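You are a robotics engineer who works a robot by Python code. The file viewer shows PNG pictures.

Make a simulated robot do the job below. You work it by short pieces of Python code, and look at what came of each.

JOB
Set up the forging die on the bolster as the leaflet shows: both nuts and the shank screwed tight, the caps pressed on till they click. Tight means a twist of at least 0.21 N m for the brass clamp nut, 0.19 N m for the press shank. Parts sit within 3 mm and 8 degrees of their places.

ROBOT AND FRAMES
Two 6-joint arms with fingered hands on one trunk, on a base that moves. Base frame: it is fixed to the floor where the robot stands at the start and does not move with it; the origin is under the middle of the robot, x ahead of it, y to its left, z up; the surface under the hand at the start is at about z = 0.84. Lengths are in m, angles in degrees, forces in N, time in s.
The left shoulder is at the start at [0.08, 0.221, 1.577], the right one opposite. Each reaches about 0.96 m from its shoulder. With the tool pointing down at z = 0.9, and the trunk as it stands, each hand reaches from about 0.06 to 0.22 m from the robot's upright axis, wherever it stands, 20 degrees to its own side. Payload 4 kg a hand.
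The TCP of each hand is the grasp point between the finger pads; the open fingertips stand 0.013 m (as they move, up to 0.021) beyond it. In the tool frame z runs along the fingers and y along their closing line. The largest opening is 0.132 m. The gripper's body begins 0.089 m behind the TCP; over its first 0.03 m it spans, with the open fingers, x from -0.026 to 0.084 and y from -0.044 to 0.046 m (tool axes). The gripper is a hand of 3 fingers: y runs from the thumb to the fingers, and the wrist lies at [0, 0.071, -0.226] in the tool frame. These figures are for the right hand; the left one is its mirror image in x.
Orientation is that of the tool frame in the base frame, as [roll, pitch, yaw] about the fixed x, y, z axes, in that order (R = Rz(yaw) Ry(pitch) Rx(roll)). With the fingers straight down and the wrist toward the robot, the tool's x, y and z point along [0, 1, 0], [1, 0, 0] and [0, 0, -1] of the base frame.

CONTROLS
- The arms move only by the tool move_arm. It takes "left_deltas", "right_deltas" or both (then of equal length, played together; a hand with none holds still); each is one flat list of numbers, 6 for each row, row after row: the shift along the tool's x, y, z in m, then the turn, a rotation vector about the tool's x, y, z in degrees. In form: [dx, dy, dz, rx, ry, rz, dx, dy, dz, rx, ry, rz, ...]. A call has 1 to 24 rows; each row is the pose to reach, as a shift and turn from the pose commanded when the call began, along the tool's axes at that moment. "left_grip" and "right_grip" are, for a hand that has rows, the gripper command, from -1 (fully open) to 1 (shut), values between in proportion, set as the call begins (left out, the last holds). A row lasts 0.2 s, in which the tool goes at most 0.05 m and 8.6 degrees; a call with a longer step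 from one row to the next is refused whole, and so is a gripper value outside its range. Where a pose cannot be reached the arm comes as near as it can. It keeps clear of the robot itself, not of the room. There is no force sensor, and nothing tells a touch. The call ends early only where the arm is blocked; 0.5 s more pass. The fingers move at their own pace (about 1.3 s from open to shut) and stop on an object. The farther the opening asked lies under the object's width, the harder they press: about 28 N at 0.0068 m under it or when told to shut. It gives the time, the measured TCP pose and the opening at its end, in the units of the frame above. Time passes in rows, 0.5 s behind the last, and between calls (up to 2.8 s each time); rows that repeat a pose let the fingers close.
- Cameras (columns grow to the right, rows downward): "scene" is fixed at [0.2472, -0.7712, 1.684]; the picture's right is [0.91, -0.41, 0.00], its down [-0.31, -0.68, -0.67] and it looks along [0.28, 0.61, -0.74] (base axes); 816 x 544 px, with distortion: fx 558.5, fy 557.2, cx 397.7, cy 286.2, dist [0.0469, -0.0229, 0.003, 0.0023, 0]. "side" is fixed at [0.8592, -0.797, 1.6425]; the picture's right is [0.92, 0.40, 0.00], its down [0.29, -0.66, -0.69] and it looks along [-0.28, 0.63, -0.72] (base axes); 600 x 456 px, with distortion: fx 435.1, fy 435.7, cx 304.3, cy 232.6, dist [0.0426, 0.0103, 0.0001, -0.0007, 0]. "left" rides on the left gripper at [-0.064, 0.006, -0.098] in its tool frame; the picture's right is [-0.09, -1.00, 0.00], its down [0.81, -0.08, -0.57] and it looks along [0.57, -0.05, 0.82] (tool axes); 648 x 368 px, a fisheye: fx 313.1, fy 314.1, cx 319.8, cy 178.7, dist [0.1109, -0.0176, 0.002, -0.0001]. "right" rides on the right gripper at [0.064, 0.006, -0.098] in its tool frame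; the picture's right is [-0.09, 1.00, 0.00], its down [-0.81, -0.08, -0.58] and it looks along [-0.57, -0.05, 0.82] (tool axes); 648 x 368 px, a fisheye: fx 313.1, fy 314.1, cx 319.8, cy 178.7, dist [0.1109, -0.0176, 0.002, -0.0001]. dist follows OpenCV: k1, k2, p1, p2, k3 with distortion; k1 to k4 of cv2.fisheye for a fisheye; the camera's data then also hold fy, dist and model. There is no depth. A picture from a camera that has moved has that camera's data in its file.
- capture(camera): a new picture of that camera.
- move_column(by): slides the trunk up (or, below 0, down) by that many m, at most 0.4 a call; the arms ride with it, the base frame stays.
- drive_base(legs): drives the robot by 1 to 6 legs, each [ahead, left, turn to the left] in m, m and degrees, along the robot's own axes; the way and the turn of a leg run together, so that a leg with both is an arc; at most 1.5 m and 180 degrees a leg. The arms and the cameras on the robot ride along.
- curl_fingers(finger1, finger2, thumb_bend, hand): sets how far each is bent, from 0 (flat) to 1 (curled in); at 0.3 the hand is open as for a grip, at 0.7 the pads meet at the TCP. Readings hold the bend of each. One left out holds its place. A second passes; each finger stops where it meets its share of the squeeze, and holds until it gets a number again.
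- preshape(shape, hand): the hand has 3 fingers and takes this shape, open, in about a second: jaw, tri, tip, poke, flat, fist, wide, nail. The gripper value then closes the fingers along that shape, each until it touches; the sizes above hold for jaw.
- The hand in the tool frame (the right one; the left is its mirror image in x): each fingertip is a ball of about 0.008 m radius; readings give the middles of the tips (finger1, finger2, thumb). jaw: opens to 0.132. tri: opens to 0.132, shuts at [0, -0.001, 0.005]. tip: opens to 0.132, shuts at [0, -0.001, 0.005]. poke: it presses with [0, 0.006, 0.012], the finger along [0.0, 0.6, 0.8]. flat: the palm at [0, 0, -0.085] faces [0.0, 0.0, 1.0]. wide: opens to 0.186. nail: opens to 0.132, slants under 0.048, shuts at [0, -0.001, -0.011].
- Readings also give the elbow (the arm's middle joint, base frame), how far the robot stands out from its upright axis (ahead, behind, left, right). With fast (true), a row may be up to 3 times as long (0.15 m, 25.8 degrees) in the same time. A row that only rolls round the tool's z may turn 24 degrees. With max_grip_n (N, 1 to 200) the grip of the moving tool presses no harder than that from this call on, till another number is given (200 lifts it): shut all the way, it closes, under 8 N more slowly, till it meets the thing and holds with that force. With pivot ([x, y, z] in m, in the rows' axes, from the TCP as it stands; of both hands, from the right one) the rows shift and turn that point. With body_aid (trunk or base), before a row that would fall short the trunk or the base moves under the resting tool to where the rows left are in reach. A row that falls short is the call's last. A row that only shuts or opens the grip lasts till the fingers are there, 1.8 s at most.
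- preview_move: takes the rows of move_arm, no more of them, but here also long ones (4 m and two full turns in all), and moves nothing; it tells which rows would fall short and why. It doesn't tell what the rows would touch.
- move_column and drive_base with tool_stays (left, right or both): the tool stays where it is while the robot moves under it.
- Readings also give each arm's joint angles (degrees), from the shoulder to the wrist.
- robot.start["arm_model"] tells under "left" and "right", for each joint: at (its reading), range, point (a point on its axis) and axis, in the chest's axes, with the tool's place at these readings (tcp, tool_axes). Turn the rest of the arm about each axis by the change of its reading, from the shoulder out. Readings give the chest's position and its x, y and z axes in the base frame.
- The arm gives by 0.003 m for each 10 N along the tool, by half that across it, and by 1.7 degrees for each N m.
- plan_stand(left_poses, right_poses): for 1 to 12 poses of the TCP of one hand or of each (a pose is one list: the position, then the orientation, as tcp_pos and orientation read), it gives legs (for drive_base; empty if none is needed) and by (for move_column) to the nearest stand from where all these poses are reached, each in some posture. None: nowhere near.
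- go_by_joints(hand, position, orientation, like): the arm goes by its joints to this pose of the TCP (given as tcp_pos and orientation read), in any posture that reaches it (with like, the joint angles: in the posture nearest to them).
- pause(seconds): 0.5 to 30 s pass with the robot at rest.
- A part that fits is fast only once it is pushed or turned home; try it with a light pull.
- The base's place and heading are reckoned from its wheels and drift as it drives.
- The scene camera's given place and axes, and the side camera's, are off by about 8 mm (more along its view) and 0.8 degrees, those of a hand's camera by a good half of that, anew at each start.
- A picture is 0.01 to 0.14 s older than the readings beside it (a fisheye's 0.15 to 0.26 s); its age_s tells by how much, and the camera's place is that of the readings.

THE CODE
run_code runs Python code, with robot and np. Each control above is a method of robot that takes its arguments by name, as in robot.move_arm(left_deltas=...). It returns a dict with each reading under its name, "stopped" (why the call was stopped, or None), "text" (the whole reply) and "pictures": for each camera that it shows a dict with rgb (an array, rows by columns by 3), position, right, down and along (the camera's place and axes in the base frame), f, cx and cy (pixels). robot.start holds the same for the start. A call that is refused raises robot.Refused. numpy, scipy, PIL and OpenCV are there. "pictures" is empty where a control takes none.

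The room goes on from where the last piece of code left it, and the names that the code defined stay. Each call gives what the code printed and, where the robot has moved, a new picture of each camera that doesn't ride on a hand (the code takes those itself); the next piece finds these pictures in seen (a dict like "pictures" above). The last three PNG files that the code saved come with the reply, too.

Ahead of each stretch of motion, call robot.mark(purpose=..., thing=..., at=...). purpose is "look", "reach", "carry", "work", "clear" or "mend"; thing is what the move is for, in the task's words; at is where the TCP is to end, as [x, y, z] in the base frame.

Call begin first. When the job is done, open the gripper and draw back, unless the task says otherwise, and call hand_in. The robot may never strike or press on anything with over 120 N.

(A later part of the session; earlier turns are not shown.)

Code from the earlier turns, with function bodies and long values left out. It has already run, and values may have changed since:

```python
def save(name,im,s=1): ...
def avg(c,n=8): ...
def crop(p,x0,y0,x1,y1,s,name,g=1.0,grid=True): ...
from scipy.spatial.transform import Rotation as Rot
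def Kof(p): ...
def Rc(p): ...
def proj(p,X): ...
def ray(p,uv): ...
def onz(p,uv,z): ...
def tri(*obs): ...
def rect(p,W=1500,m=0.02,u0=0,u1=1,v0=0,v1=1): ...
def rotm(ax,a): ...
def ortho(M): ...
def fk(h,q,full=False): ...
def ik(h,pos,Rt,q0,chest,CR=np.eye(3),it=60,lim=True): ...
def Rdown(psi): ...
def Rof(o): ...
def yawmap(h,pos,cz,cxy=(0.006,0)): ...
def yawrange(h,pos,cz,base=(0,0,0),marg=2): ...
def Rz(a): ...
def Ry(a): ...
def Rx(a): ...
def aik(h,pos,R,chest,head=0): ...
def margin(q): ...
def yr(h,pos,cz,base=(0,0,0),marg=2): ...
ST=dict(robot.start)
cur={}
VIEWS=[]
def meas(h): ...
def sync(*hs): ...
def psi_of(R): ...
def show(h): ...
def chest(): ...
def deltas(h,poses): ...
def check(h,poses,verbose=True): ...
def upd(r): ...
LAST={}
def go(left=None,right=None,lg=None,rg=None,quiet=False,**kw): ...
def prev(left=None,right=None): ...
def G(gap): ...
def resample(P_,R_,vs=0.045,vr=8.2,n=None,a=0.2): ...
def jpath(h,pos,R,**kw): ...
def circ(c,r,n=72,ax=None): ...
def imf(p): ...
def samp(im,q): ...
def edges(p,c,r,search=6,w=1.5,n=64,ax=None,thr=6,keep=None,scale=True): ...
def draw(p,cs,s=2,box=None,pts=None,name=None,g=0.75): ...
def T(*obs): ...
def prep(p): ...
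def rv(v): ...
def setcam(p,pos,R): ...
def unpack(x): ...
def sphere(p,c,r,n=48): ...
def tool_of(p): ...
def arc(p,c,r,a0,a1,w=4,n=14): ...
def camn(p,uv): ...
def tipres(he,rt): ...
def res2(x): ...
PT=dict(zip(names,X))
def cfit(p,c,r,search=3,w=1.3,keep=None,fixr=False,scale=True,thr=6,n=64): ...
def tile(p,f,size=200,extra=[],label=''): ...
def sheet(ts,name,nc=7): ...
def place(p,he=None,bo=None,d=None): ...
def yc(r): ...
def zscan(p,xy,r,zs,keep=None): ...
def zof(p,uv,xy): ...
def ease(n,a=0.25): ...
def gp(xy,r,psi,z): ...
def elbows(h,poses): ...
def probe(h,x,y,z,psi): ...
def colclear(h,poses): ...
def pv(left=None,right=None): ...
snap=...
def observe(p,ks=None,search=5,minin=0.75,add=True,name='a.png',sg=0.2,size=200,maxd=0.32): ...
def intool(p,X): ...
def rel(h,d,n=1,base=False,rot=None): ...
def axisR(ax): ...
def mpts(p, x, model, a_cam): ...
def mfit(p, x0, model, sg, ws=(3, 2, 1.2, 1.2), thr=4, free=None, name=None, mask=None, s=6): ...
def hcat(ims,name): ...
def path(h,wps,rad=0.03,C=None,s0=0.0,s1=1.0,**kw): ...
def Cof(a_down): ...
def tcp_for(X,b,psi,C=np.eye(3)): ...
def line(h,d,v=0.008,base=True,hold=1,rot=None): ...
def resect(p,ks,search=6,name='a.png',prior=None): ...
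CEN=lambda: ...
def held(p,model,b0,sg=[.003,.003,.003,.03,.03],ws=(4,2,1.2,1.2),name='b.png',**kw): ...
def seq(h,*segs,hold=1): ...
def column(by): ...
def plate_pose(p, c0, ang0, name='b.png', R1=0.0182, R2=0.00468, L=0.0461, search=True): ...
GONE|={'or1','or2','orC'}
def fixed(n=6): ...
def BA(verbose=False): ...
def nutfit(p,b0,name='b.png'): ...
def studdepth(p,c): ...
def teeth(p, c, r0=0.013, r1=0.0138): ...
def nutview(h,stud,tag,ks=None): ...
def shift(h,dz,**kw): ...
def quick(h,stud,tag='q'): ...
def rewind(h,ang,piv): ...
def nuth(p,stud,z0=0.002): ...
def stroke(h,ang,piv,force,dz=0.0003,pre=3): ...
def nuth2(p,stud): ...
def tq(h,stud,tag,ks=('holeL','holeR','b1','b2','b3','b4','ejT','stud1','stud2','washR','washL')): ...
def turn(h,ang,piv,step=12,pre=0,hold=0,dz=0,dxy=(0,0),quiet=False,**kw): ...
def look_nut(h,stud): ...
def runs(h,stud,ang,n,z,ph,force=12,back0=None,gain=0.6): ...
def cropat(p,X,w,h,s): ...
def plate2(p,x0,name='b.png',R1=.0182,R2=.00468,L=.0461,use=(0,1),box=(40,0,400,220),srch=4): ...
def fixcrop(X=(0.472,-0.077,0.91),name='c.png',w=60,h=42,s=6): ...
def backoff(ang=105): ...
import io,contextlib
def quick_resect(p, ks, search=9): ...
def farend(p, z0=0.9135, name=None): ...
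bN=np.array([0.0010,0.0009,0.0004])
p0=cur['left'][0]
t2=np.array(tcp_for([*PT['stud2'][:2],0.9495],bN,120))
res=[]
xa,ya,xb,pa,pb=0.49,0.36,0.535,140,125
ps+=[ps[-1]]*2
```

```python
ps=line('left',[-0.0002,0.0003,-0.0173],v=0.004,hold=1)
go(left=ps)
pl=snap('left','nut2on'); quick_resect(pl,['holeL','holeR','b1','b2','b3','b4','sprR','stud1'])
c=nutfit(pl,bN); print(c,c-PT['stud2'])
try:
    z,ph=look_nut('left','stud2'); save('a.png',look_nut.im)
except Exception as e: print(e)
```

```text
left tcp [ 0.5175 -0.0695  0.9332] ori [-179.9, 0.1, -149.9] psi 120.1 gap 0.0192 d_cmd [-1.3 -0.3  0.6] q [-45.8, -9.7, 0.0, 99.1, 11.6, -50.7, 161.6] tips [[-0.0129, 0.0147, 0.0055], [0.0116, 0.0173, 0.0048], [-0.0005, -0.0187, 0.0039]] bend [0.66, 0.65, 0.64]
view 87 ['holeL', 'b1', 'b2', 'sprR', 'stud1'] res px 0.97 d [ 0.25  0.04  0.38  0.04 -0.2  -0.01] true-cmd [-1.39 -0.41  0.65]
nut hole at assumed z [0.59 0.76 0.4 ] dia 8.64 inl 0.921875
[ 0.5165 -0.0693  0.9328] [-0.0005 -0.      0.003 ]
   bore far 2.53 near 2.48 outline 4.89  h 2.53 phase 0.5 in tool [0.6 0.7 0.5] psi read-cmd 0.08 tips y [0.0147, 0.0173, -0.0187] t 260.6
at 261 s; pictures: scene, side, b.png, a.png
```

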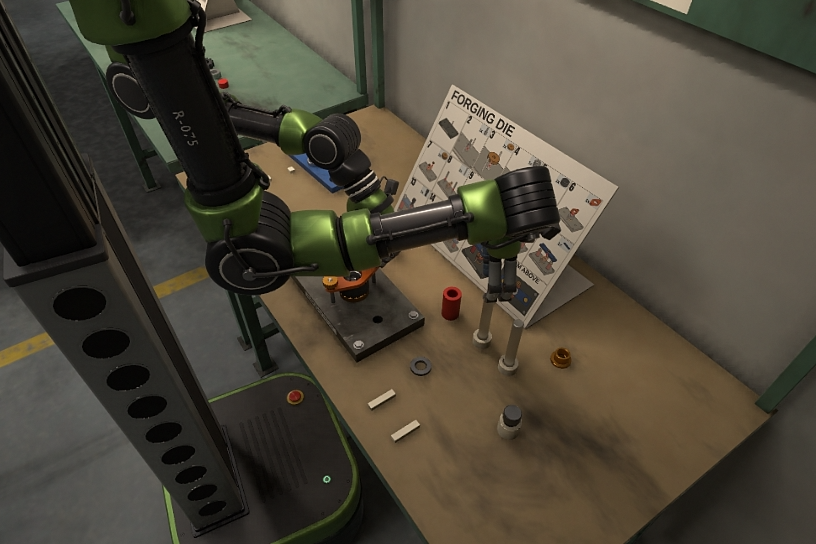

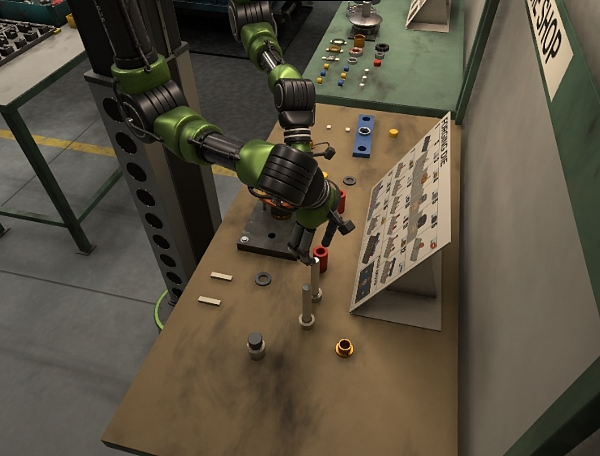

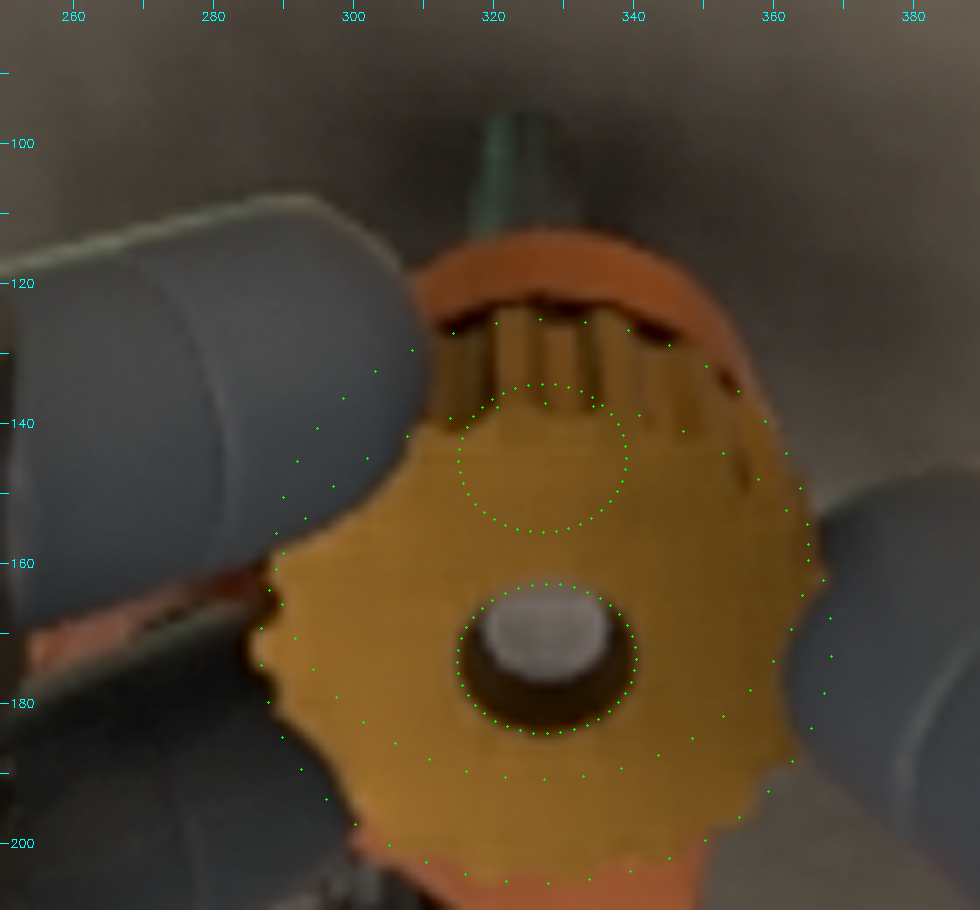

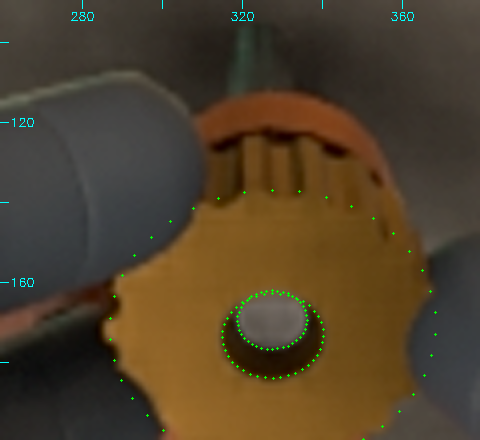

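```python
c_,hd=chest()
for a in (124,122,120,14,12,10): print(a,np.round(margin(aik('left',cur['left'][0],Rdown(a),c_,hd)),1),end='; ')
pivL=[0.0004,0.0010,0]
ps=[(cur['left'][0],Rdown(a)) for a in np.linspace(120,13,14)[1:]]
if pv(ps):
    robot.mark(purpose='work',thing='second brass clamp nut',at=[0.517,-0.069,0.928])
    turn('left',107,pivL,step=13.5,pre=0,hold=1,dz=0.0009,left_grip=1.0,max_grip_n=10)
    z,ph=look_nut('left','stud2'); save('a.png',look_nut.im); crop(VIEWS[-1],0,0,648,368,2,'b.png',grid=False)
```

```text
124 5.8; 122 8.9; 120 12.0; 14 4.2; 12 3.2; 10 2.4; left rows 13 min margin 3.7 at 12 step 0.000 8.2 jump 11
   column 0.170 elbow z 1.200
every row is in reach
left tcp [ 0.5166 -0.0702  0.9328] ori [-179.8, 0.1, 103.0] psi 13.0 gap 0.0187 d_cmd [-0.5 -1.   1.1] q [-40.1, 6.8, 0.0, 81.3, 33.5, -111.0, 58.9] tips [[-0.0129, 0.0147, 0.0055], [0.0119, 0.0165, 0.0059], [-0.0005, -0.0187, 0.0039]] bend [0.66, 0.65, 0.63]
   bore far 2.23 near 2.11 outline 2.60  h 2.23 phase 16.5 in tool [0.3 0.3 0.6] psi read-cmd -0.03 tips y [0.0147, 0.0165, -0.0187] t 262.8
at 263 s; pictures: scene, side, a.png, b.png
```

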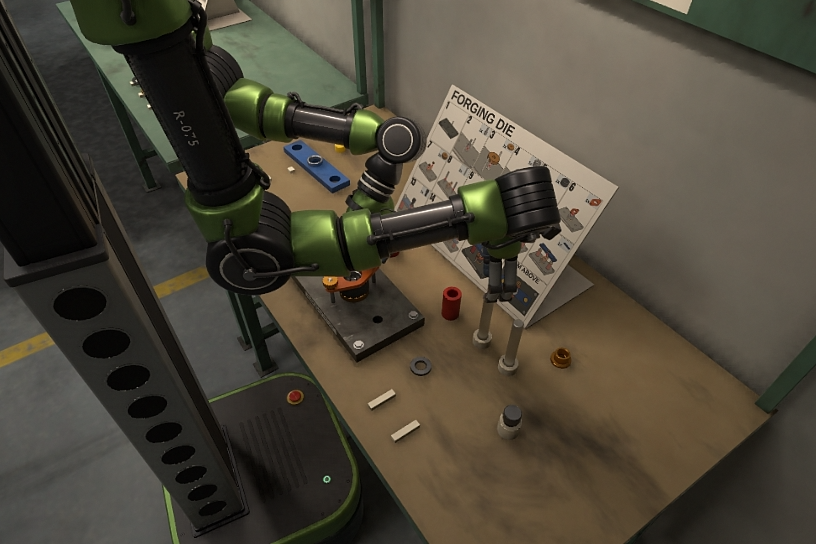

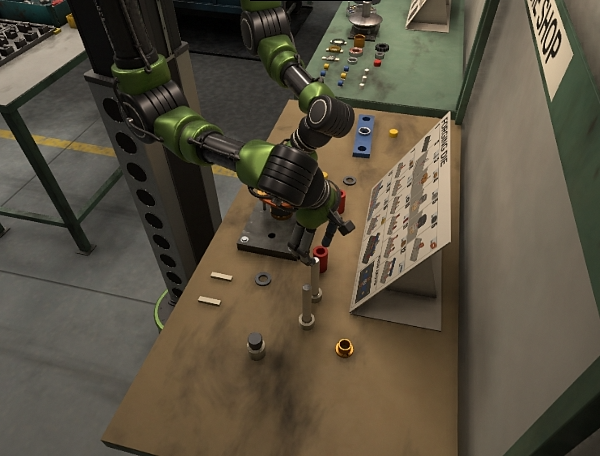

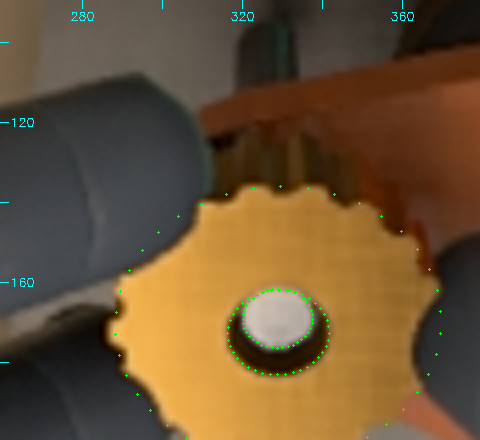

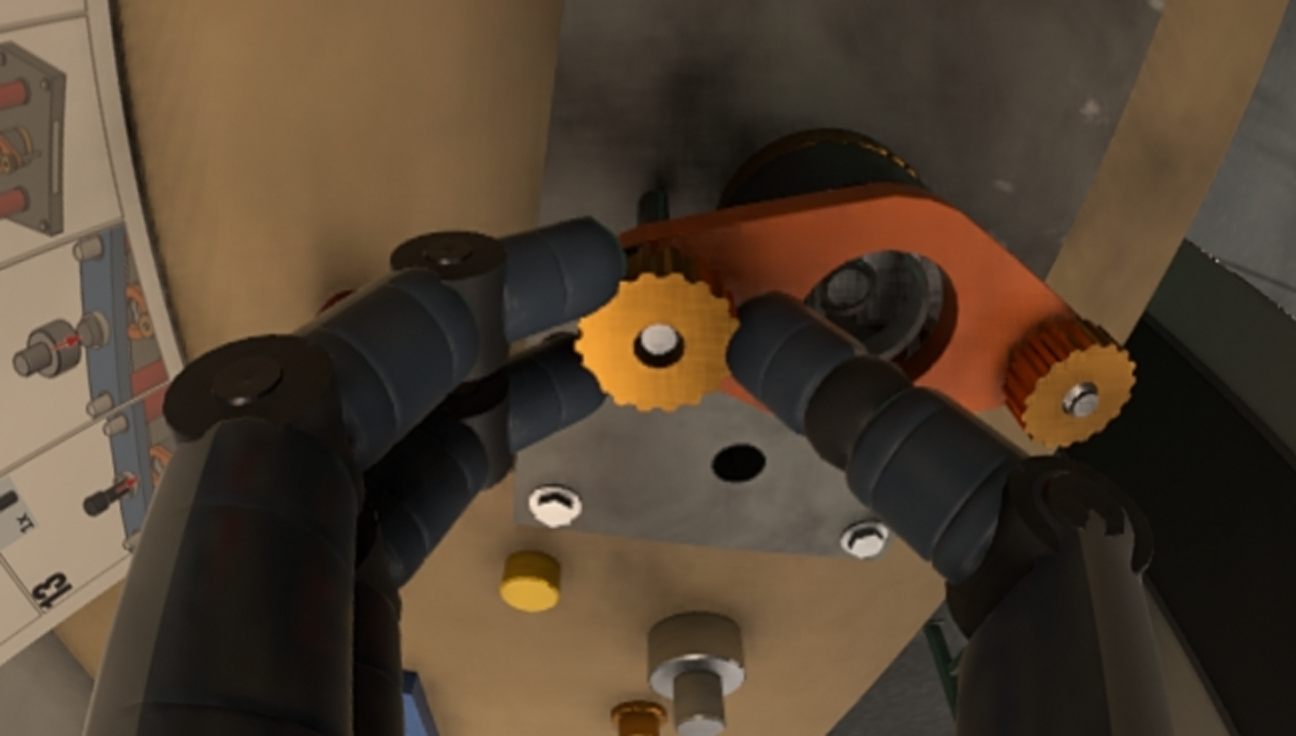

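```python
BL=np.array([0.0003,0.0010,0.0008])
def runs2(h,stud,ang,n,z,ph,B,force=10,hstop=-0.0003,gain=0.5,back0=None):
    ims=[]; piv=[B[0],B[1],0]
    for i in range(n):
        if z<hstop: break
        e=np.clip((look_nut.b-B)*[gain,gain,0.3],-0.001,0.001)
        turn(h,-(back0 if (i==0 and back0) else ang),piv,step=20,pre=1,dxy=e[:2],dz=e[2],quiet=True,**{h+'_grip':G(0.038)})
        if LAST['r']['stopped']: break
        stroke(h,ang,piv,force,dz=0.00036,pre=2)
        if LAST['r']['stopped']: break
        z2,ph2=look_nut(h,stud); ims.append(look_nut.im); slip=((ph2-(ph-ang))+5)%20-5; dzz=z-z2; z,ph=z2,ph2
        T=np.array(ST[h+'_fingertips']); asym=T[0,1]-T[1,1]; off=np.linalg.norm((look_nut.b-B)[:2])
        print('      slip %.1f sink %.2f asym %.1f off %.1f'%(slip,dzz*1000,asym*1000,off*1000),'cmd',np.round(cur[h][0],4))
        if slip>7 or abs(asym)>0.0055 or off>0.003: print('STOP'); break
    if ims: hcat(ims[-3:],'b.png')
    show(h); return z,ph
z,ph=runs2('left','stud2',110,3,z,ph,BL)
```

```text
bore far 1.95 near 1.88 outline 2.43  h 1.95 phase 18.4 in tool [0.1 0.3 0. ] psi read-cmd -0.13 tips y [0.016, 0.0179, -0.0189] t 269.1
      slip 12.0 sink 0.28 asym -1.9 off 0.7 cmd [ 0.5167 -0.0693  0.9314]
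STOP
left tcp [ 0.5153 -0.0701  0.9317] ori [-179.9, 0.3, 102.9] psi 12.9 gap 0.0209 d_cmd [-1.4 -0.8  0.3] q [-40.0, 6.5, 0.0, 81.4, 33.5, -110.8, 58.5] tips [[-0.0125, 0.016, 0.0055], [0.012, 0.0179, 0.0051], [0.0, -0.0189, 0.0034]] bend [0.65, 0.65, 0.63]
at 269 s; pictures: scene, side, b.png
```

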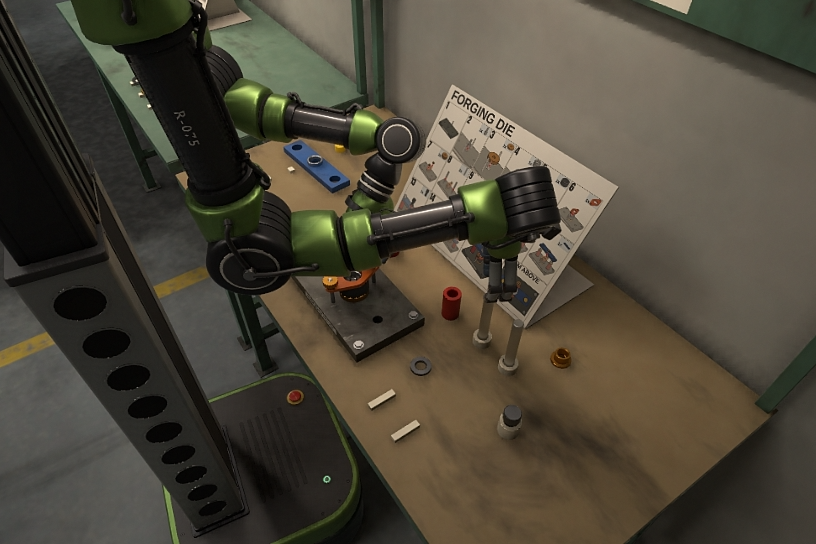

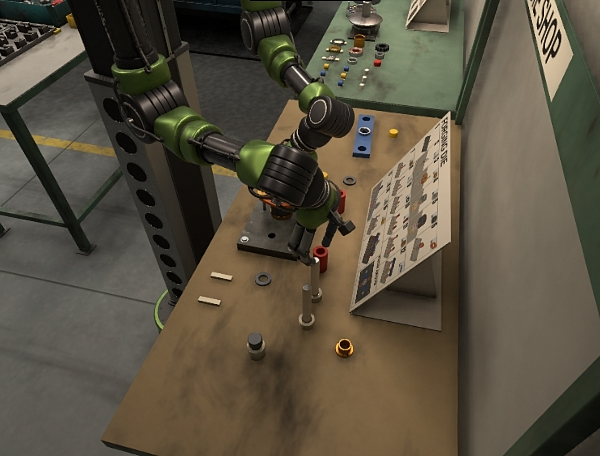

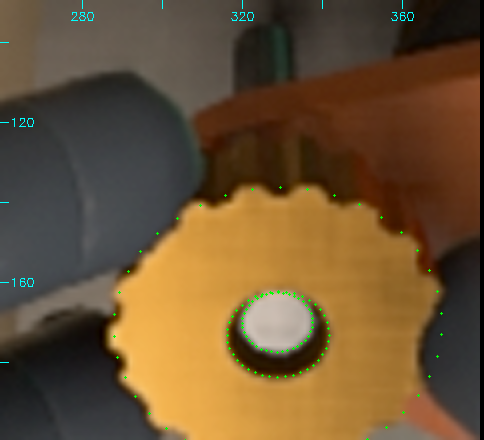

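```python
def runs2(h,stud,ang,n,z,ph,B,force=14,hstop=-0.0003,gain=0.5,back0=None,pre=2):
    ims=[]; piv=[B[0],B[1],0]
    for i in range(n):
        if z<hstop: break
        e=np.clip((look_nut.b-B)*[gain,gain,0.4],-0.001,0.001)
        turn(h,-(back0 if (i==0 and back0) else ang),piv,step=20,pre=1,dxy=e[:2],dz=e[2],quiet=True,**{h+'_grip':G(0.038)})
        if LAST['r']['stopped']: break
        stroke(h,ang,piv,force,dz=0.00034,pre=pre)
        if LAST['r']['stopped']: break
        z2,ph2=look_nut(h,stud); ims.append(look_nut.im); slip=((ph2-(ph-ang))+5)%20-5; dzz=z-z2; z,ph=z2,ph2
        T=np.array(ST[h+'_fingertips']); asym=T[0,1]-T[1,1]; off=np.linalg.norm((look_nut.b-B)[:2])
        print('      slip %.1f sink %.2f asym %.1f off %.1f'%(slip,dzz*1000,asym*1000,off*1000),'cmd',np.round(cur[h][0],4))
        if (slip>7 and dzz<0.00018) or dzz<0.00005 or abs(asym)>0.0055 or off>0.003: print('STOP'); break
    if ims: hcat(ims[-3:],'b.png')
    show(h); return z,ph
z,ph=runs2('left','stud2',110,6,z,ph,BL,hstop=0.0)
```

```text
bore far 1.53 near 1.59 outline 1.94  h 1.53 phase 9.4 in tool [-0.2  0.7 -0.3] psi read-cmd 0.20 tips y [0.0156, 0.016, -0.0188] t 275.8
      slip 1.0 sink 0.42 asym -0.4 off 0.6 cmd [ 0.5164 -0.0694  0.9314]
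   bore far 1.24 near 1.18 outline 1.81  h 1.24 phase 19.7 in tool [0.3 0.9 0.6] psi read-cmd -0.16 tips y [0.0155, 0.0165, -0.0183] t 282.0
      slip 0.4 sink 0.29 asym -1.0 off 0.1 cmd [ 0.5163 -0.0697  0.9315]
   bore far 0.79 near 0.95 outline 1.21  h 0.79 phase 11.7 in tool [-0.6  1.3 -0.1] psi read-cmd 0.02 tips y [0.0161, 0.0173, -0.0185] t 288.8
      slip 2.0 sink 0.46 asym -1.2 off 0.9 cmd [ 0.5163 -0.0697  0.9312]
   bore far 0.48 near 0.62 outline 1.00  h 0.48 phase 2.6 in tool [-0.1  1.7  1.4] psi read-cmd -0.05 tips y [0.0167, 0.0171, -0.0163] t 295.3
      slip 0.9 sink 0.31 asym -0.4 off 0.8 cmd [ 0.5165 -0.0702  0.9312]
   bore far 0.17 near 0.34 outline 0.68  h 0.17 phase 14.6 in tool [0.5 1.3 0.8] psi read-cmd -0.12 tips y [0.0157, 0.0171, -0.0184] t 301.5
      slip 2.0 sink 0.31 asym -1.4 off 0.4 cmd [ 0.5169 -0.0703  0.9306]
   bore far -0.18 near 0.03 outline 0.15  h 0.03 phase 7.7 in tool [-0.1  1.8 -0.1] psi read-cmd -0.21 tips y [0.0183, 0.0176, -0.017] t 307.9
      slip 3.2 sink 0.14 asym 0.7 off 0.9 cmd [ 0.517  -0.0701  0.9303]
left tcp [ 0.5146 -0.0711  0.9295] ori [-179.7, 0.3, 102.7] psi 12.7 gap 0.0202 d_cmd [-2.4 -1.  -0.8] q [-40.1, 6.7, 0.0, 80.9, 33.6, -110.7, 58.4] tips [[-0.012, 0.0183, 0.0035], [0.0115, 0.0176, 0.0053], [0.0, -0.017, 0.0044]] bend [0.65, 0.65, 0.64]
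at 308 s; pictures: scene, side, b.png
```

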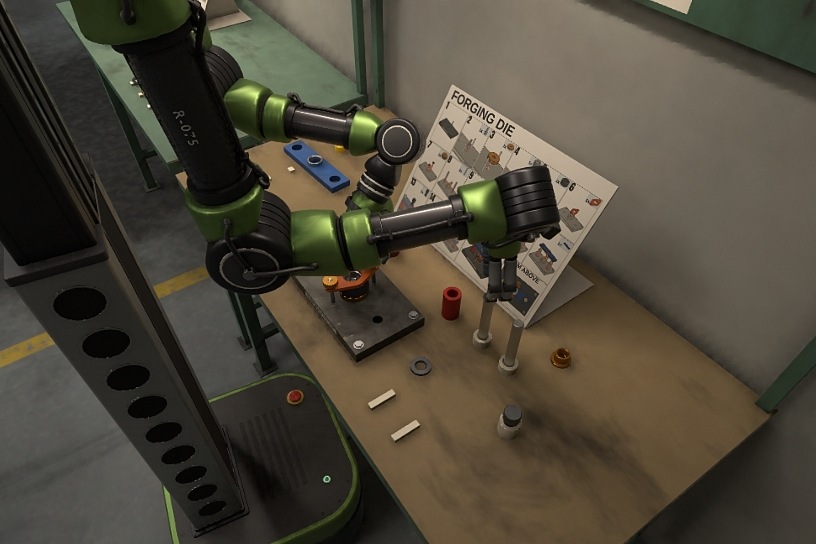

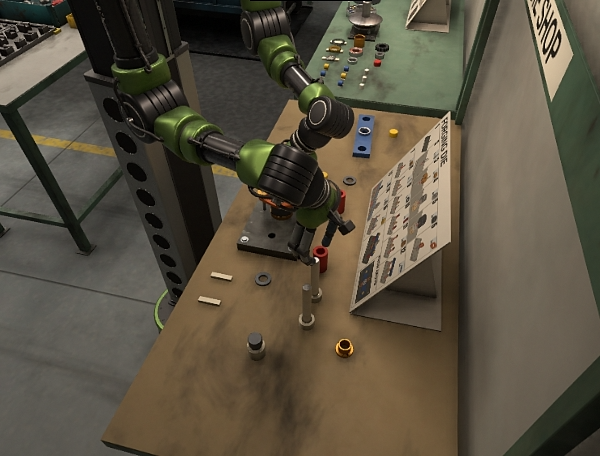

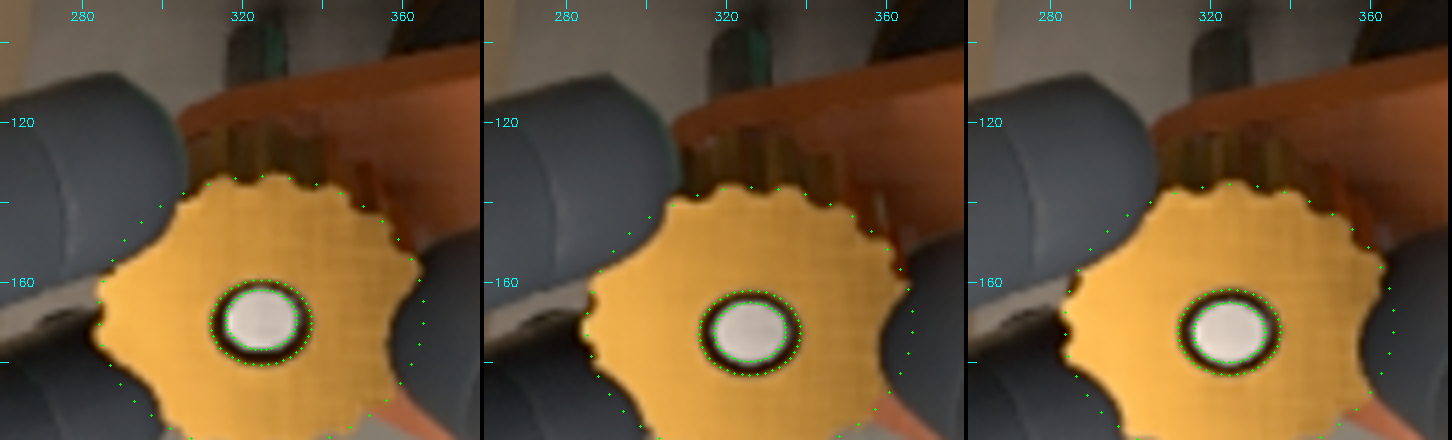

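```python
z,ph=runs2('left','stud2',110,3,z,ph,BL+[0,0,0.0004],hstop=-0.0011)
p=VIEWS[-1]; crop(p,200,60,620,300,3,'a.png');
```

```text
bore far -0.37 near -0.43 outline -0.01  h -0.43 phase 18.4 in tool [0.8 1.5 1.4] psi read-cmd -0.23 tips y [0.0174, 0.0171, -0.0178] t 314.1
      slip 0.6 sink 0.45 asym 0.3 off 0.7 cmd [ 0.5174 -0.0702  0.9305]
   bore far -0.65 near -0.74 outline -0.39  h -0.74 phase 11.4 in tool [0.8 1.  1.5] psi read-cmd 0.09 tips y [0.0162, 0.0166, -0.018] t 320.2
      slip 3.0 sink 0.31 asym -0.4 off 0.5 cmd [ 0.5176 -0.0699  0.9301]
   bore far -0.93 near -1.16 outline -0.67  h -1.16 phase 5.1 in tool [1.6 1.  2. ] psi read-cmd 0.02 tips y [0.0154, 0.0176, -0.0184] t 326.3
      slip 3.7 sink 0.42 asym -2.2 off 1.3 cmd [ 0.5176 -0.0697  0.9296]
left tcp [ 0.5164 -0.0715  0.9313] ori [-179.8, 0.4, 103.0] psi 13.0 gap 0.019 d_cmd [-1.2 -1.8  1.7] q [-40.1, 6.7, 0.0, 80.8, 33.6, -110.4, 58.4] tips [[-0.0128, 0.0154, 0.0052], [0.0122, 0.0176, 0.0049], [-0.0005, -0.0184, 0.0032]] bend [0.66, 0.64, 0.64]
at 326 s; pictures: scene, side, b.png, a.png
```

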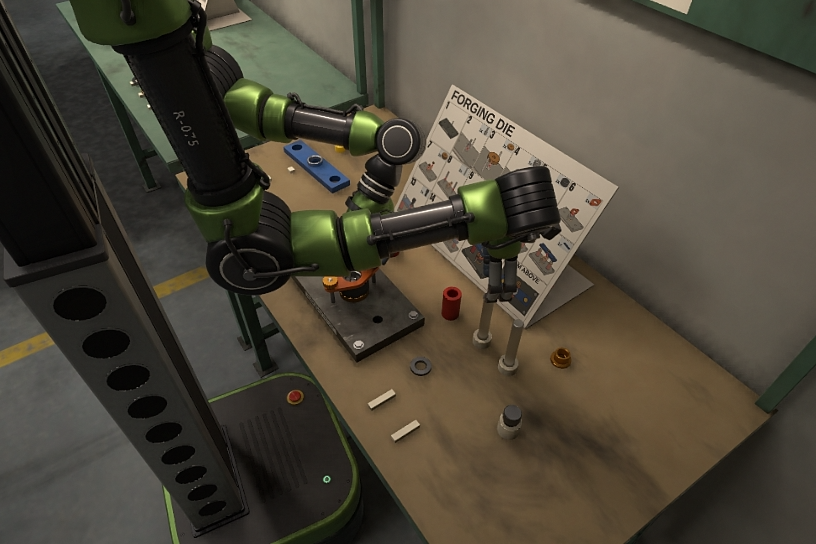

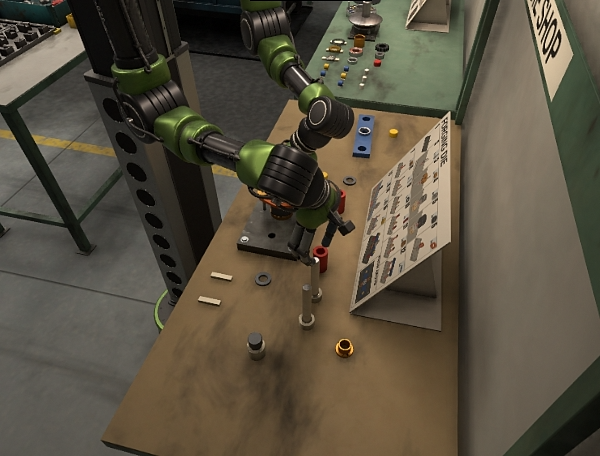

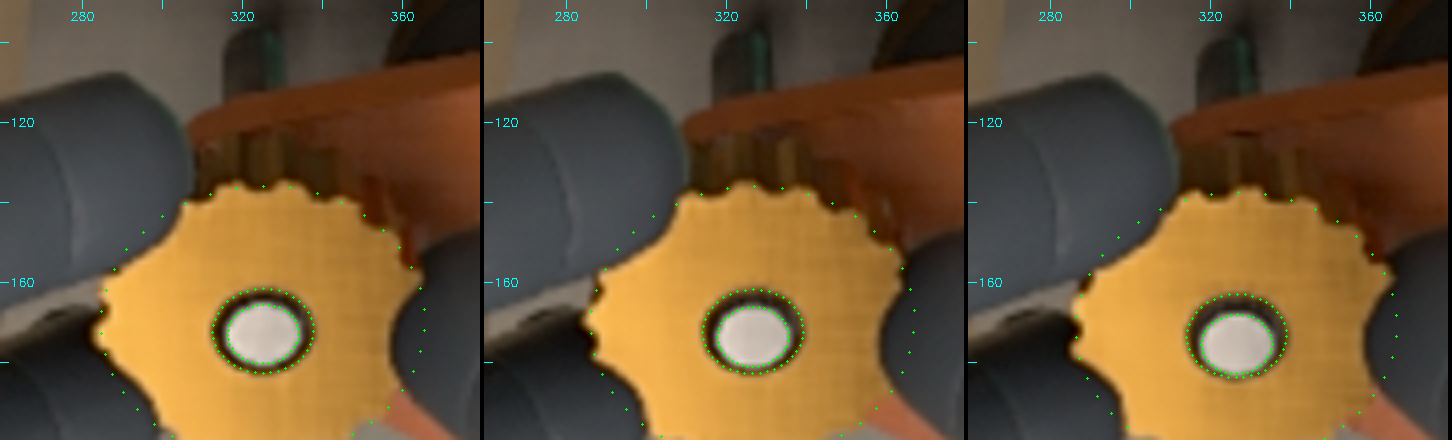

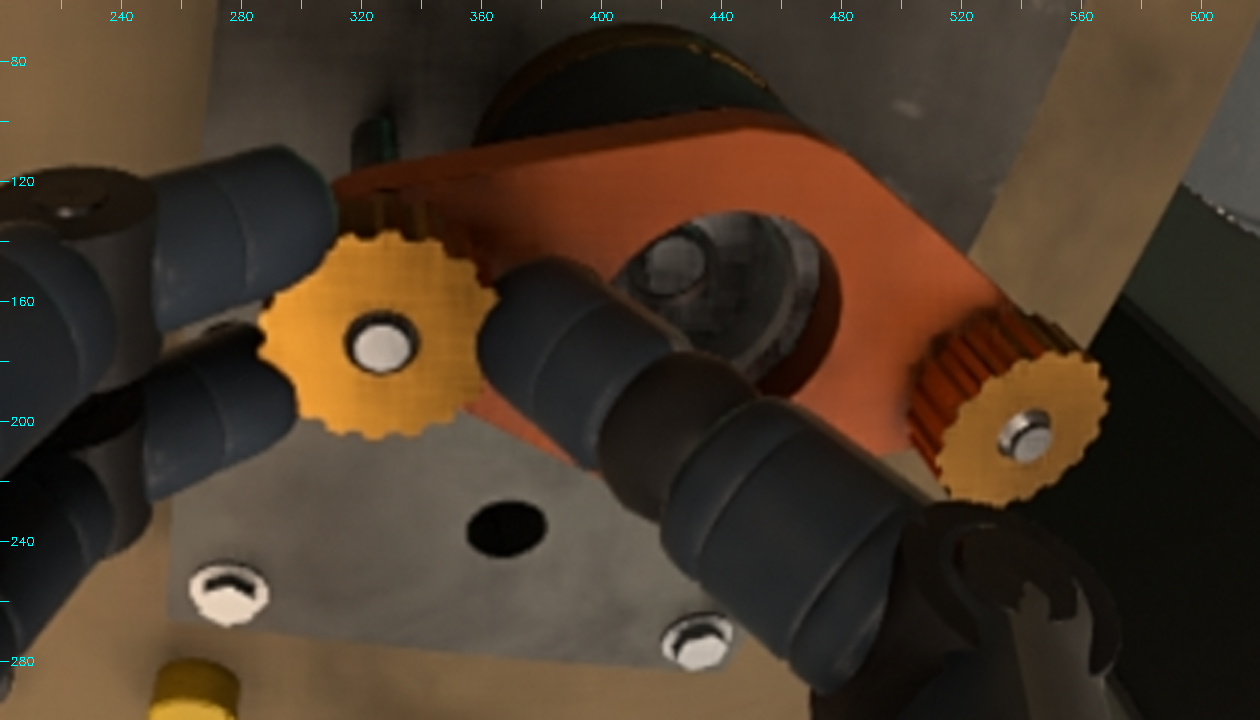

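```python
def segs(h,stud,z,ph,B,back,n,seg=27.5,force=16,regrip=True,slipmax=6):
    piv=[B[0],B[1],0]; ims=[]; stop=False
    if regrip:
        e=np.clip((look_nut.b-B)*[.5,.5,0.4],-0.0015,0.0015)
        turn(h,-back,piv,step=20,pre=1,dxy=e[:2],dz=e[2],quiet=True,**{h+'_grip':G(0.038)})
    for i in range(n):
        turn(h,seg,piv,step=14,pre=(3 if (i==0 and regrip) else 0),hold=1,dz=0.00009,quiet=True,max_grip_n=force,**{h+'_grip':1.0})
        z2,ph2=look_nut(h,stud); ims.append(look_nut.im); slip=((ph2-(ph-seg))+5)%20-5; z,ph=z2,ph2
        T=np.array(ST[h+'_fingertips']); asym=T[0,1]-T[1,1]; off=np.linalg.norm((look_nut.b-B)[:2])
        print('      psi %.0f slip %.1f asym %.1f off %.1f'%(psi_of(cur[h][1]),slip,asym*1000,off*1000),'tilt',ST['chest axes'][2][:2])
        if LAST['r']['stopped'] or slip>slipmax or abs(asym)>0.0045 or off>0.003: print('STOP'); stop=True; break
    hcat(ims[-3:],'b.png'); return z,ph,stop
BL2=np.array([0.0003,0.0010,0.0012])
z,ph,stop=segs('left','stud2',z,ph,BL2,110,4)
```

```text
bore far -0.99 near -1.26 outline -0.71  h -1.26 phase 17.9 in tool [1.4 1.3 1.3] psi read-cmd 0.02 tips y [0.0164, 0.018, -0.0187] t 331.7
      psi 95 slip 0.4 asym -1.6 off 1.2 tilt [0.0015, -0.001]
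   bore far -1.13 near -1.41 outline -0.82  h -1.41 phase 10.5 in tool [1.6 1.  1.8] psi read-cmd 0.18 tips y [0.0143, 0.0169, -0.0187] t 332.9
      psi 68 slip 0.1 asym -2.6 off 1.3 tilt [0.0017, -0.001]
   bore far -1.40 near -1.54 outline -1.31  h -1.54 phase 3.9 in tool [0.9 0.9 0.9] psi read-cmd 0.18 tips y [0.0143, 0.0169, -0.0187] t 333.9
      psi 40 slip 0.9 asym -2.6 off 0.6 tilt [0.0017, -0.0015]
   bore far -1.24 near -1.40 outline -1.14  h -1.40 phase 15.8 in tool [0.8 0.9 1. ] psi read-cmd -0.09 tips y [0.0143, 0.0169, -0.0187] t 335.0
      psi 13 slip -0.5 asym -2.6 off 0.5 tilt [0.0014, -0.0013]
at 335 s; pictures: scene, side, b.png
```

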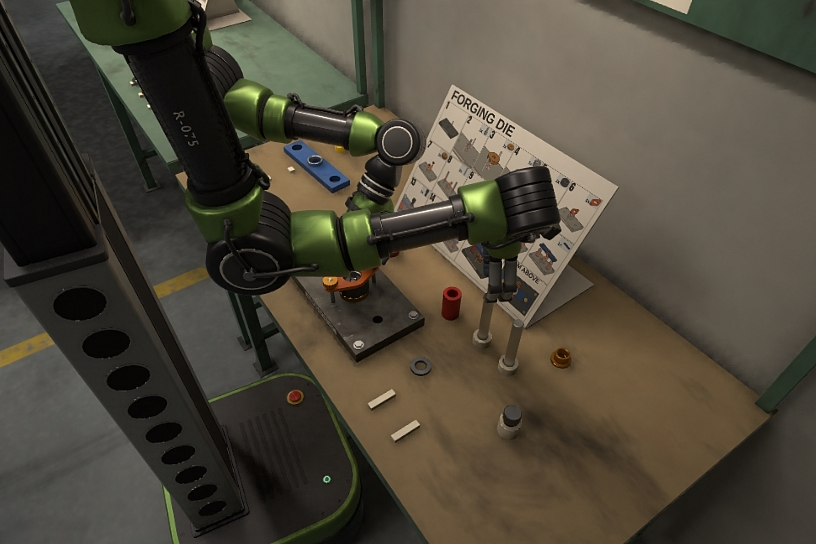

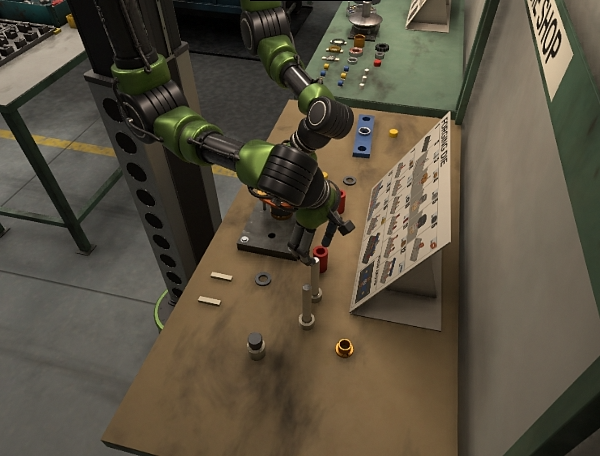

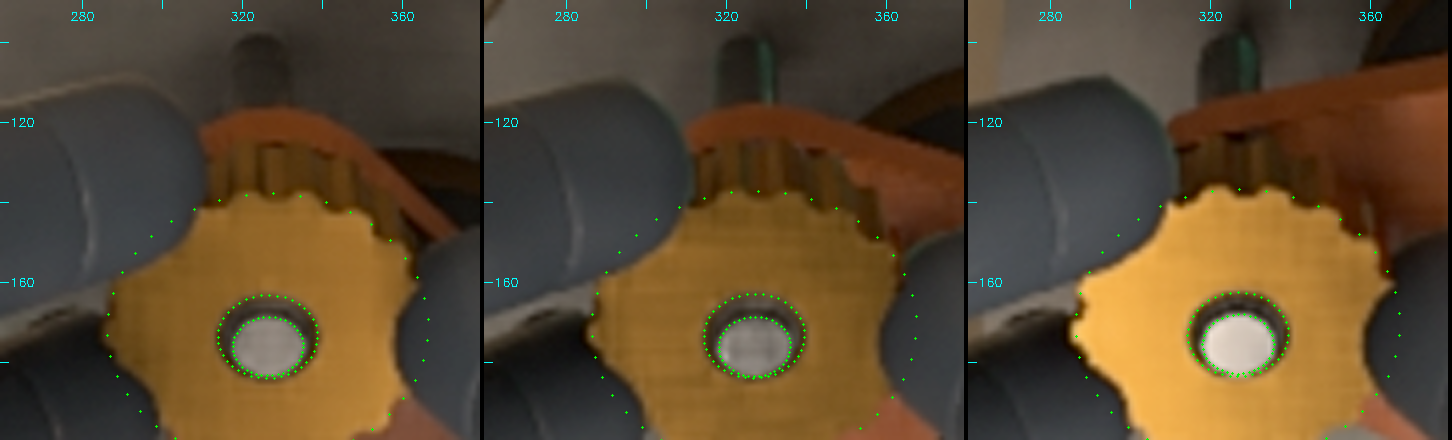

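```python
for k in range(3):
    z,ph,stop=segs('left','stud2',z,ph,BL2,110,4)
    if stop: break
p=VIEWS[-1]; crop(p,200,60,620,300,3,'a.png');
```

```text
bore far -1.27 near -1.58 outline -1.04  h -1.58 phase 12.1 in tool [1.8 0.3 1. ] psi read-cmd -0.18 tips y [0.015, 0.0179, -0.0184] t 340.4
      psi 96 slip 3.7 asym -2.9 off 1.6 tilt [0.0019, -0.0007]
   bore far -1.31 near -1.71 outline -1.17  h -1.71 phase 4.8 in tool [1.9 0.2 1.4] psi read-cmd -0.20 tips y [0.015, 0.0167, -0.0184] t 341.6
      psi 68 slip 0.2 asym -1.7 off 1.8 tilt [0.0018, -0.001]
   bore far -1.47 near -1.76 outline -1.27  h -1.76 phase 16.6 in tool [1.4 0.3 0.8] psi read-cmd -0.10 tips y [0.014, 0.017, -0.0184] t 342.7
      psi 40 slip -0.7 asym -3.0 off 1.3 tilt [0.0018, -0.0013]
   bore far -1.62 near -1.74 outline -1.55  h -1.74 phase 10.3 in tool [1.  0.2 0.3] psi read-cmd 0.17 tips y [0.0142, 0.017, -0.0184] t 343.8
      psi 13 slip 1.2 asym -2.8 off 1.0 tilt [0.002, -0.0014]
   bore far -1.63 near -1.95 outline -1.54  h -1.95 phase 6.2 in tool [1.  0.7 1. ] psi read-cmd 0.06 tips y [0.0149, 0.0169, -0.0181] t 349.4
      psi 96 slip 3.4 asym -2.0 off 0.8 tilt [0.0017, -0.0011]
   bore far -1.76 near -2.02 outline -1.87  h -2.02 phase 2.0 in tool [0.7 0.7 0.9] psi read-cmd 0.19 tips y [0.0157, 0.0169, -0.0181] t 350.6
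      psi 68 slip 3.3 asym -1.2 off 0.5 tilt [0.0016, -0.0011]
   bore far -1.79 near -2.15 outline -1.79  h -2.15 phase 0.2 in tool [1.2 0.2 1.6] psi read-cmd 0.24 tips y [0.0152, 0.016, -0.0186] t 351.6
      psi 40 slip 5.7 asym -0.8 off 1.2 tilt [0.0016, -0.001]
   bore far -1.71 near -1.95 outline -1.62  h -1.95 phase 19.3 in tool [-3.1  0.4  1.3] psi read-cmd 0.55 tips y [0.0183, 0.0128, -0.0189] t 352.6
      psi 13 slip 6.6 asym 5.5 off 3.5 tilt [0.0016, 0.0]
STOP
at 353 s; pictures: scene, side, b.png, a.png
```

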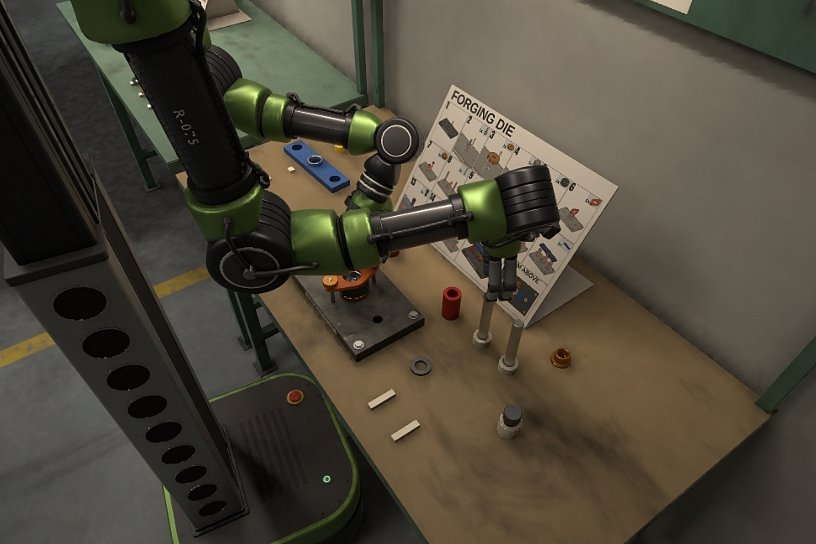

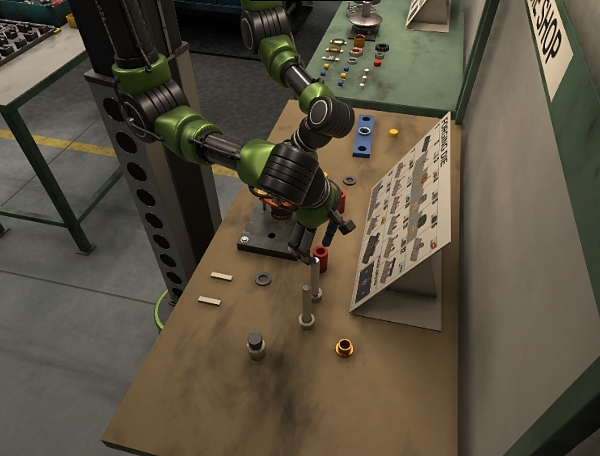

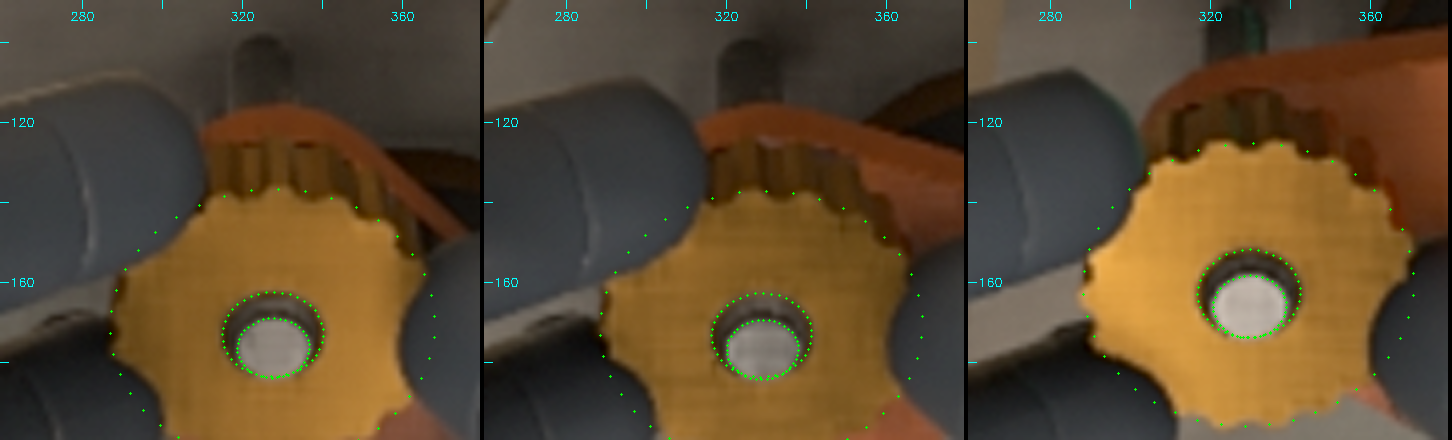

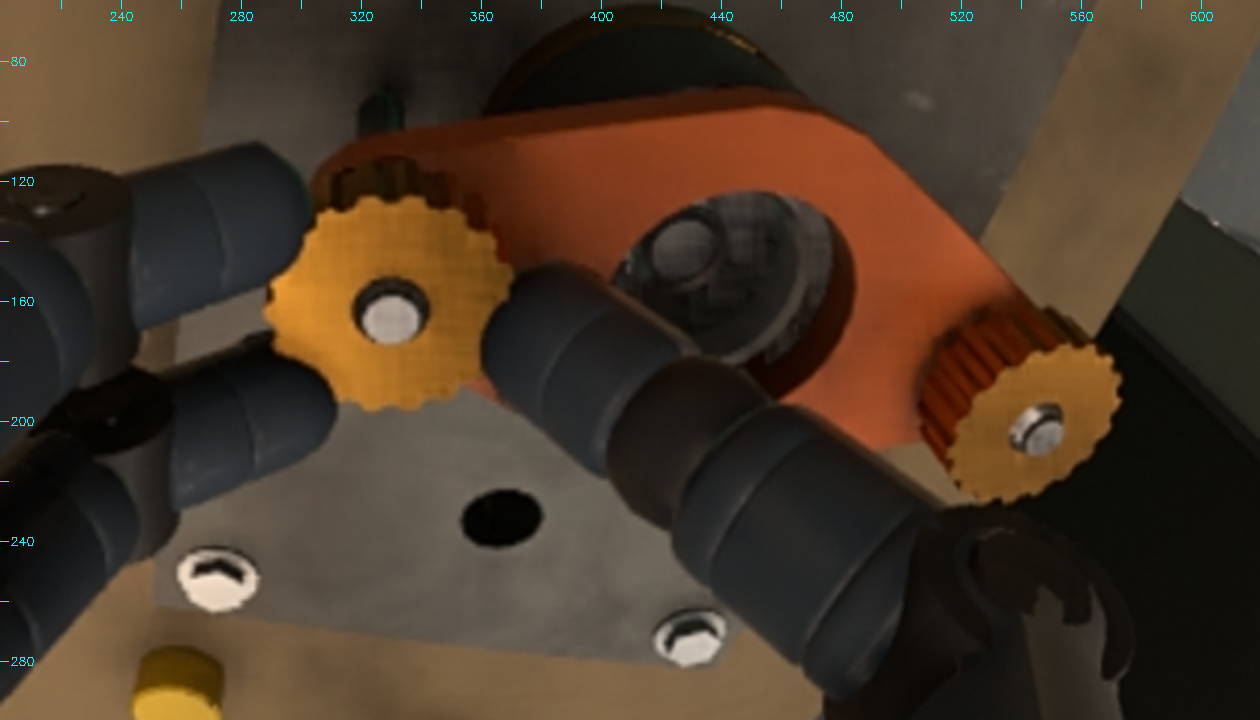

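```python
def yawgive(v,ks=('holeL','holeR','b1','b2','b3','b4','stud1','stud2','cap1')):
    v['sg']=[.003]*3+[.002,.002,.03]
    with contextlib.redirect_stdout(io.StringIO()): o=quick_resect(v,ks,search=7)
    e=Rot.from_matrix(v['Rt']@v['cmd'][1].T).as_rotvec(degrees=True); e2=Rot.from_matrix(v['Rm']@v['cmd'][1].T).as_rotvec(degrees=True)
    print(v['id'],'psi %.0f'%psi_of(v['cmd'][1]),'true-cmd rot',np.round(e,2),'read',np.round(e2,2),'pos',np.round((v['t']-v['cmd'][0])*1000,1),[k for k,_ in o]); return e
for v in VIEWS[-20:]:
    if v['h']=='left': yawgive(v)
```

```text
92 psi 13 true-cmd rot [-0.3   0.22  0.84] read [-0.11 -0.01 -0.16] pos [-0.4  0.5 -0.7] ['holeL', 'b4', 'stud1', 'stud2', 'cap1']
93 psi 13 true-cmd rot [-0.3   0.14  0.31] read [-0.19  0.1   0.02] pos [-0.6  0.6 -0.4] ['holeL', 'b4', 'stud1', 'stud2', 'cap1']
94 psi 13 true-cmd rot [-0.09 -0.12  1.82] read [-0.2   0.02 -0.05] pos [-1.3  0.8  0. ] ['holeL', 'b3', 'b4', 'stud1', 'stud2', 'cap1']
95 psi 13 true-cmd rot [-0.09  0.4   0.52] read [-0.14  0.44 -0.12] pos [-1.3  0.8 -0.7] ['holeL', 'b4', 'stud1', 'stud2']
96 psi 13 true-cmd rot [-0.28  0.18  0.02] read [-0.35  0.25 -0.21] pos [-1.8  0.5 -0.4] ['holeL', 'b4', 'stud1', 'stud2', 'cap1']
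97 psi 13 true-cmd rot [-0.12  0.23  1.16] read [-0.29  0.2  -0.23] pos [-2.   0.5 -0.5] ['holeL', 'b3', 'b4', 'stud1', 'stud2', 'cap1']
98 psi 13 true-cmd rot [-0.23  0.18  1.51] read [-0.26  0.24  0.09] pos [-1.6  0.1 -0.2] ['holeL', 'b3', 'b4', 'stud1', 'stud2', 'cap1']
99 psi 13 true-cmd rot [-0.38 -0.05  1.42] read [-0.44  0.03  0.02] pos [-1.4 -0.7  0. ] ['holeL', 'b4', 'stud1', 'stud2', 'cap1']
100 psi 95 true-cmd rot [-0.05  0.14  0.14] read [-0.19  0.23  0.02] pos [-0.5 -1.   0.2] ['b2', 'b4', 'stud1', 'stud2', 'cap1']
101 psi 68 true-cmd rot [0.12 0.15 1.  ] read [-0.05  0.15  0.17] pos [-1.  -1.  -0.1] ['holeR', 'b1', 'b3', 'stud1', 'stud2']
102 psi 40 true-cmd rot [-0.08 -0.07  2.1 ] read [-0.23 -0.05  0.18] pos [-1.2 -0.9 -0.4] ['holeL', 'holeR', 'b1', 'stud2']
103 psi 13 true-cmd rot [-0.08 -0.09  0.03] read [-0.15 -0.08 -0.09] pos [-1.3 -0.9  0.1] ['holeL', 'b4', 'stud1', 'stud2', 'cap1']
104 psi 96 true-cmd rot [ 0.19 -0.06 -0.04] read [ 0.1  -0.04 -0.18] pos [-0.2 -0.2 -0. ] ['b2', 'b4', 'stud1', 'stud2', 'cap1']
105 psi 68 true-cmd rot [-0.22 -0.05  0.09] read [-0.36 -0.01 -0.2 ] pos [-0.1 -0.7 -0.1] ['holeR', 'b1', 'stud1', 'stud2']
106 psi 40 true-cmd rot [-0.23 -0.09  0.78] read [-0.34  0.15 -0.1 ] pos [-0.3 -1.  -0.6] ['holeL', 'holeR', 'b1', 'b3', 'stud2']
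107 psi 13 true-cmd rot [-0.35  0.13  0.91] read [-0.36  0.11  0.17] pos [-0.3 -1.4 -0.2] ['holeL', 'b4', 'stud1', 'stud2', 'cap1']
108 psi 96 true-cmd rot [-0.1   0.1   0.21] read [-0.09  0.08  0.06] pos [-0.3 -0.9 -0.2] ['b2', 'b4', 'stud1', 'stud2', 'cap1']
109 psi 68 true-cmd rot [ 0.05 -0.01  0.39] read [-0.13 -0.11  0.19] pos [-0.6 -1.  -0.4] ['holeR', 'b1', 'b3', 'stud1', 'stud2']
110 psi 40 true-cmd rot [-0.19 -0.08  1.48] read [-0.42 -0.12  0.24] pos [-0.  -1.  -0.2] ['holeL', 'holeR', 'b1', 'stud2']
111 psi 13 true-cmd rot [-0.13  0.07  2.97] read [-0.22  0.18  0.55] pos [-1.3  2.6 -0.2] ['holeL', 'b4', 'stud1', 'stud2', 'cap1']
at 353 s; pictures: none, as the robot has not moved
```

```python
piv=[BL2[0],BL2[1],0]
turn('left',-42,piv,step=14,pre=2,hold=1,dxy=(0.0003,-0.0002),quiet=True,left_grip=G(0.038))
z,ph=look_nut('left','stud2'); im0=look_nut.im
if np.abs(look_nut.b-BL2)[:2].max()<0.002:
    turn('left',16,piv,step=4,pre=4,hold=1,quiet=True,max_grip_n=26,left_grip=1.0)
    z2,ph2=look_nut('left','stud2'); print('nut turned',(ph-ph2)%20,ST['chest axes'][2]); hcat([im0,look_nut.im],'b.png'); show('left')
```

```text
bore far -1.78 near -1.83 outline 3.68  h -1.78 phase 2.9 in tool [-1.7 -0.8 -0.2] psi read-cmd 0.23 tips y [0.0262, 0.0257, -0.0277] t 355.2
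at 355 s; pictures: scene, side
```

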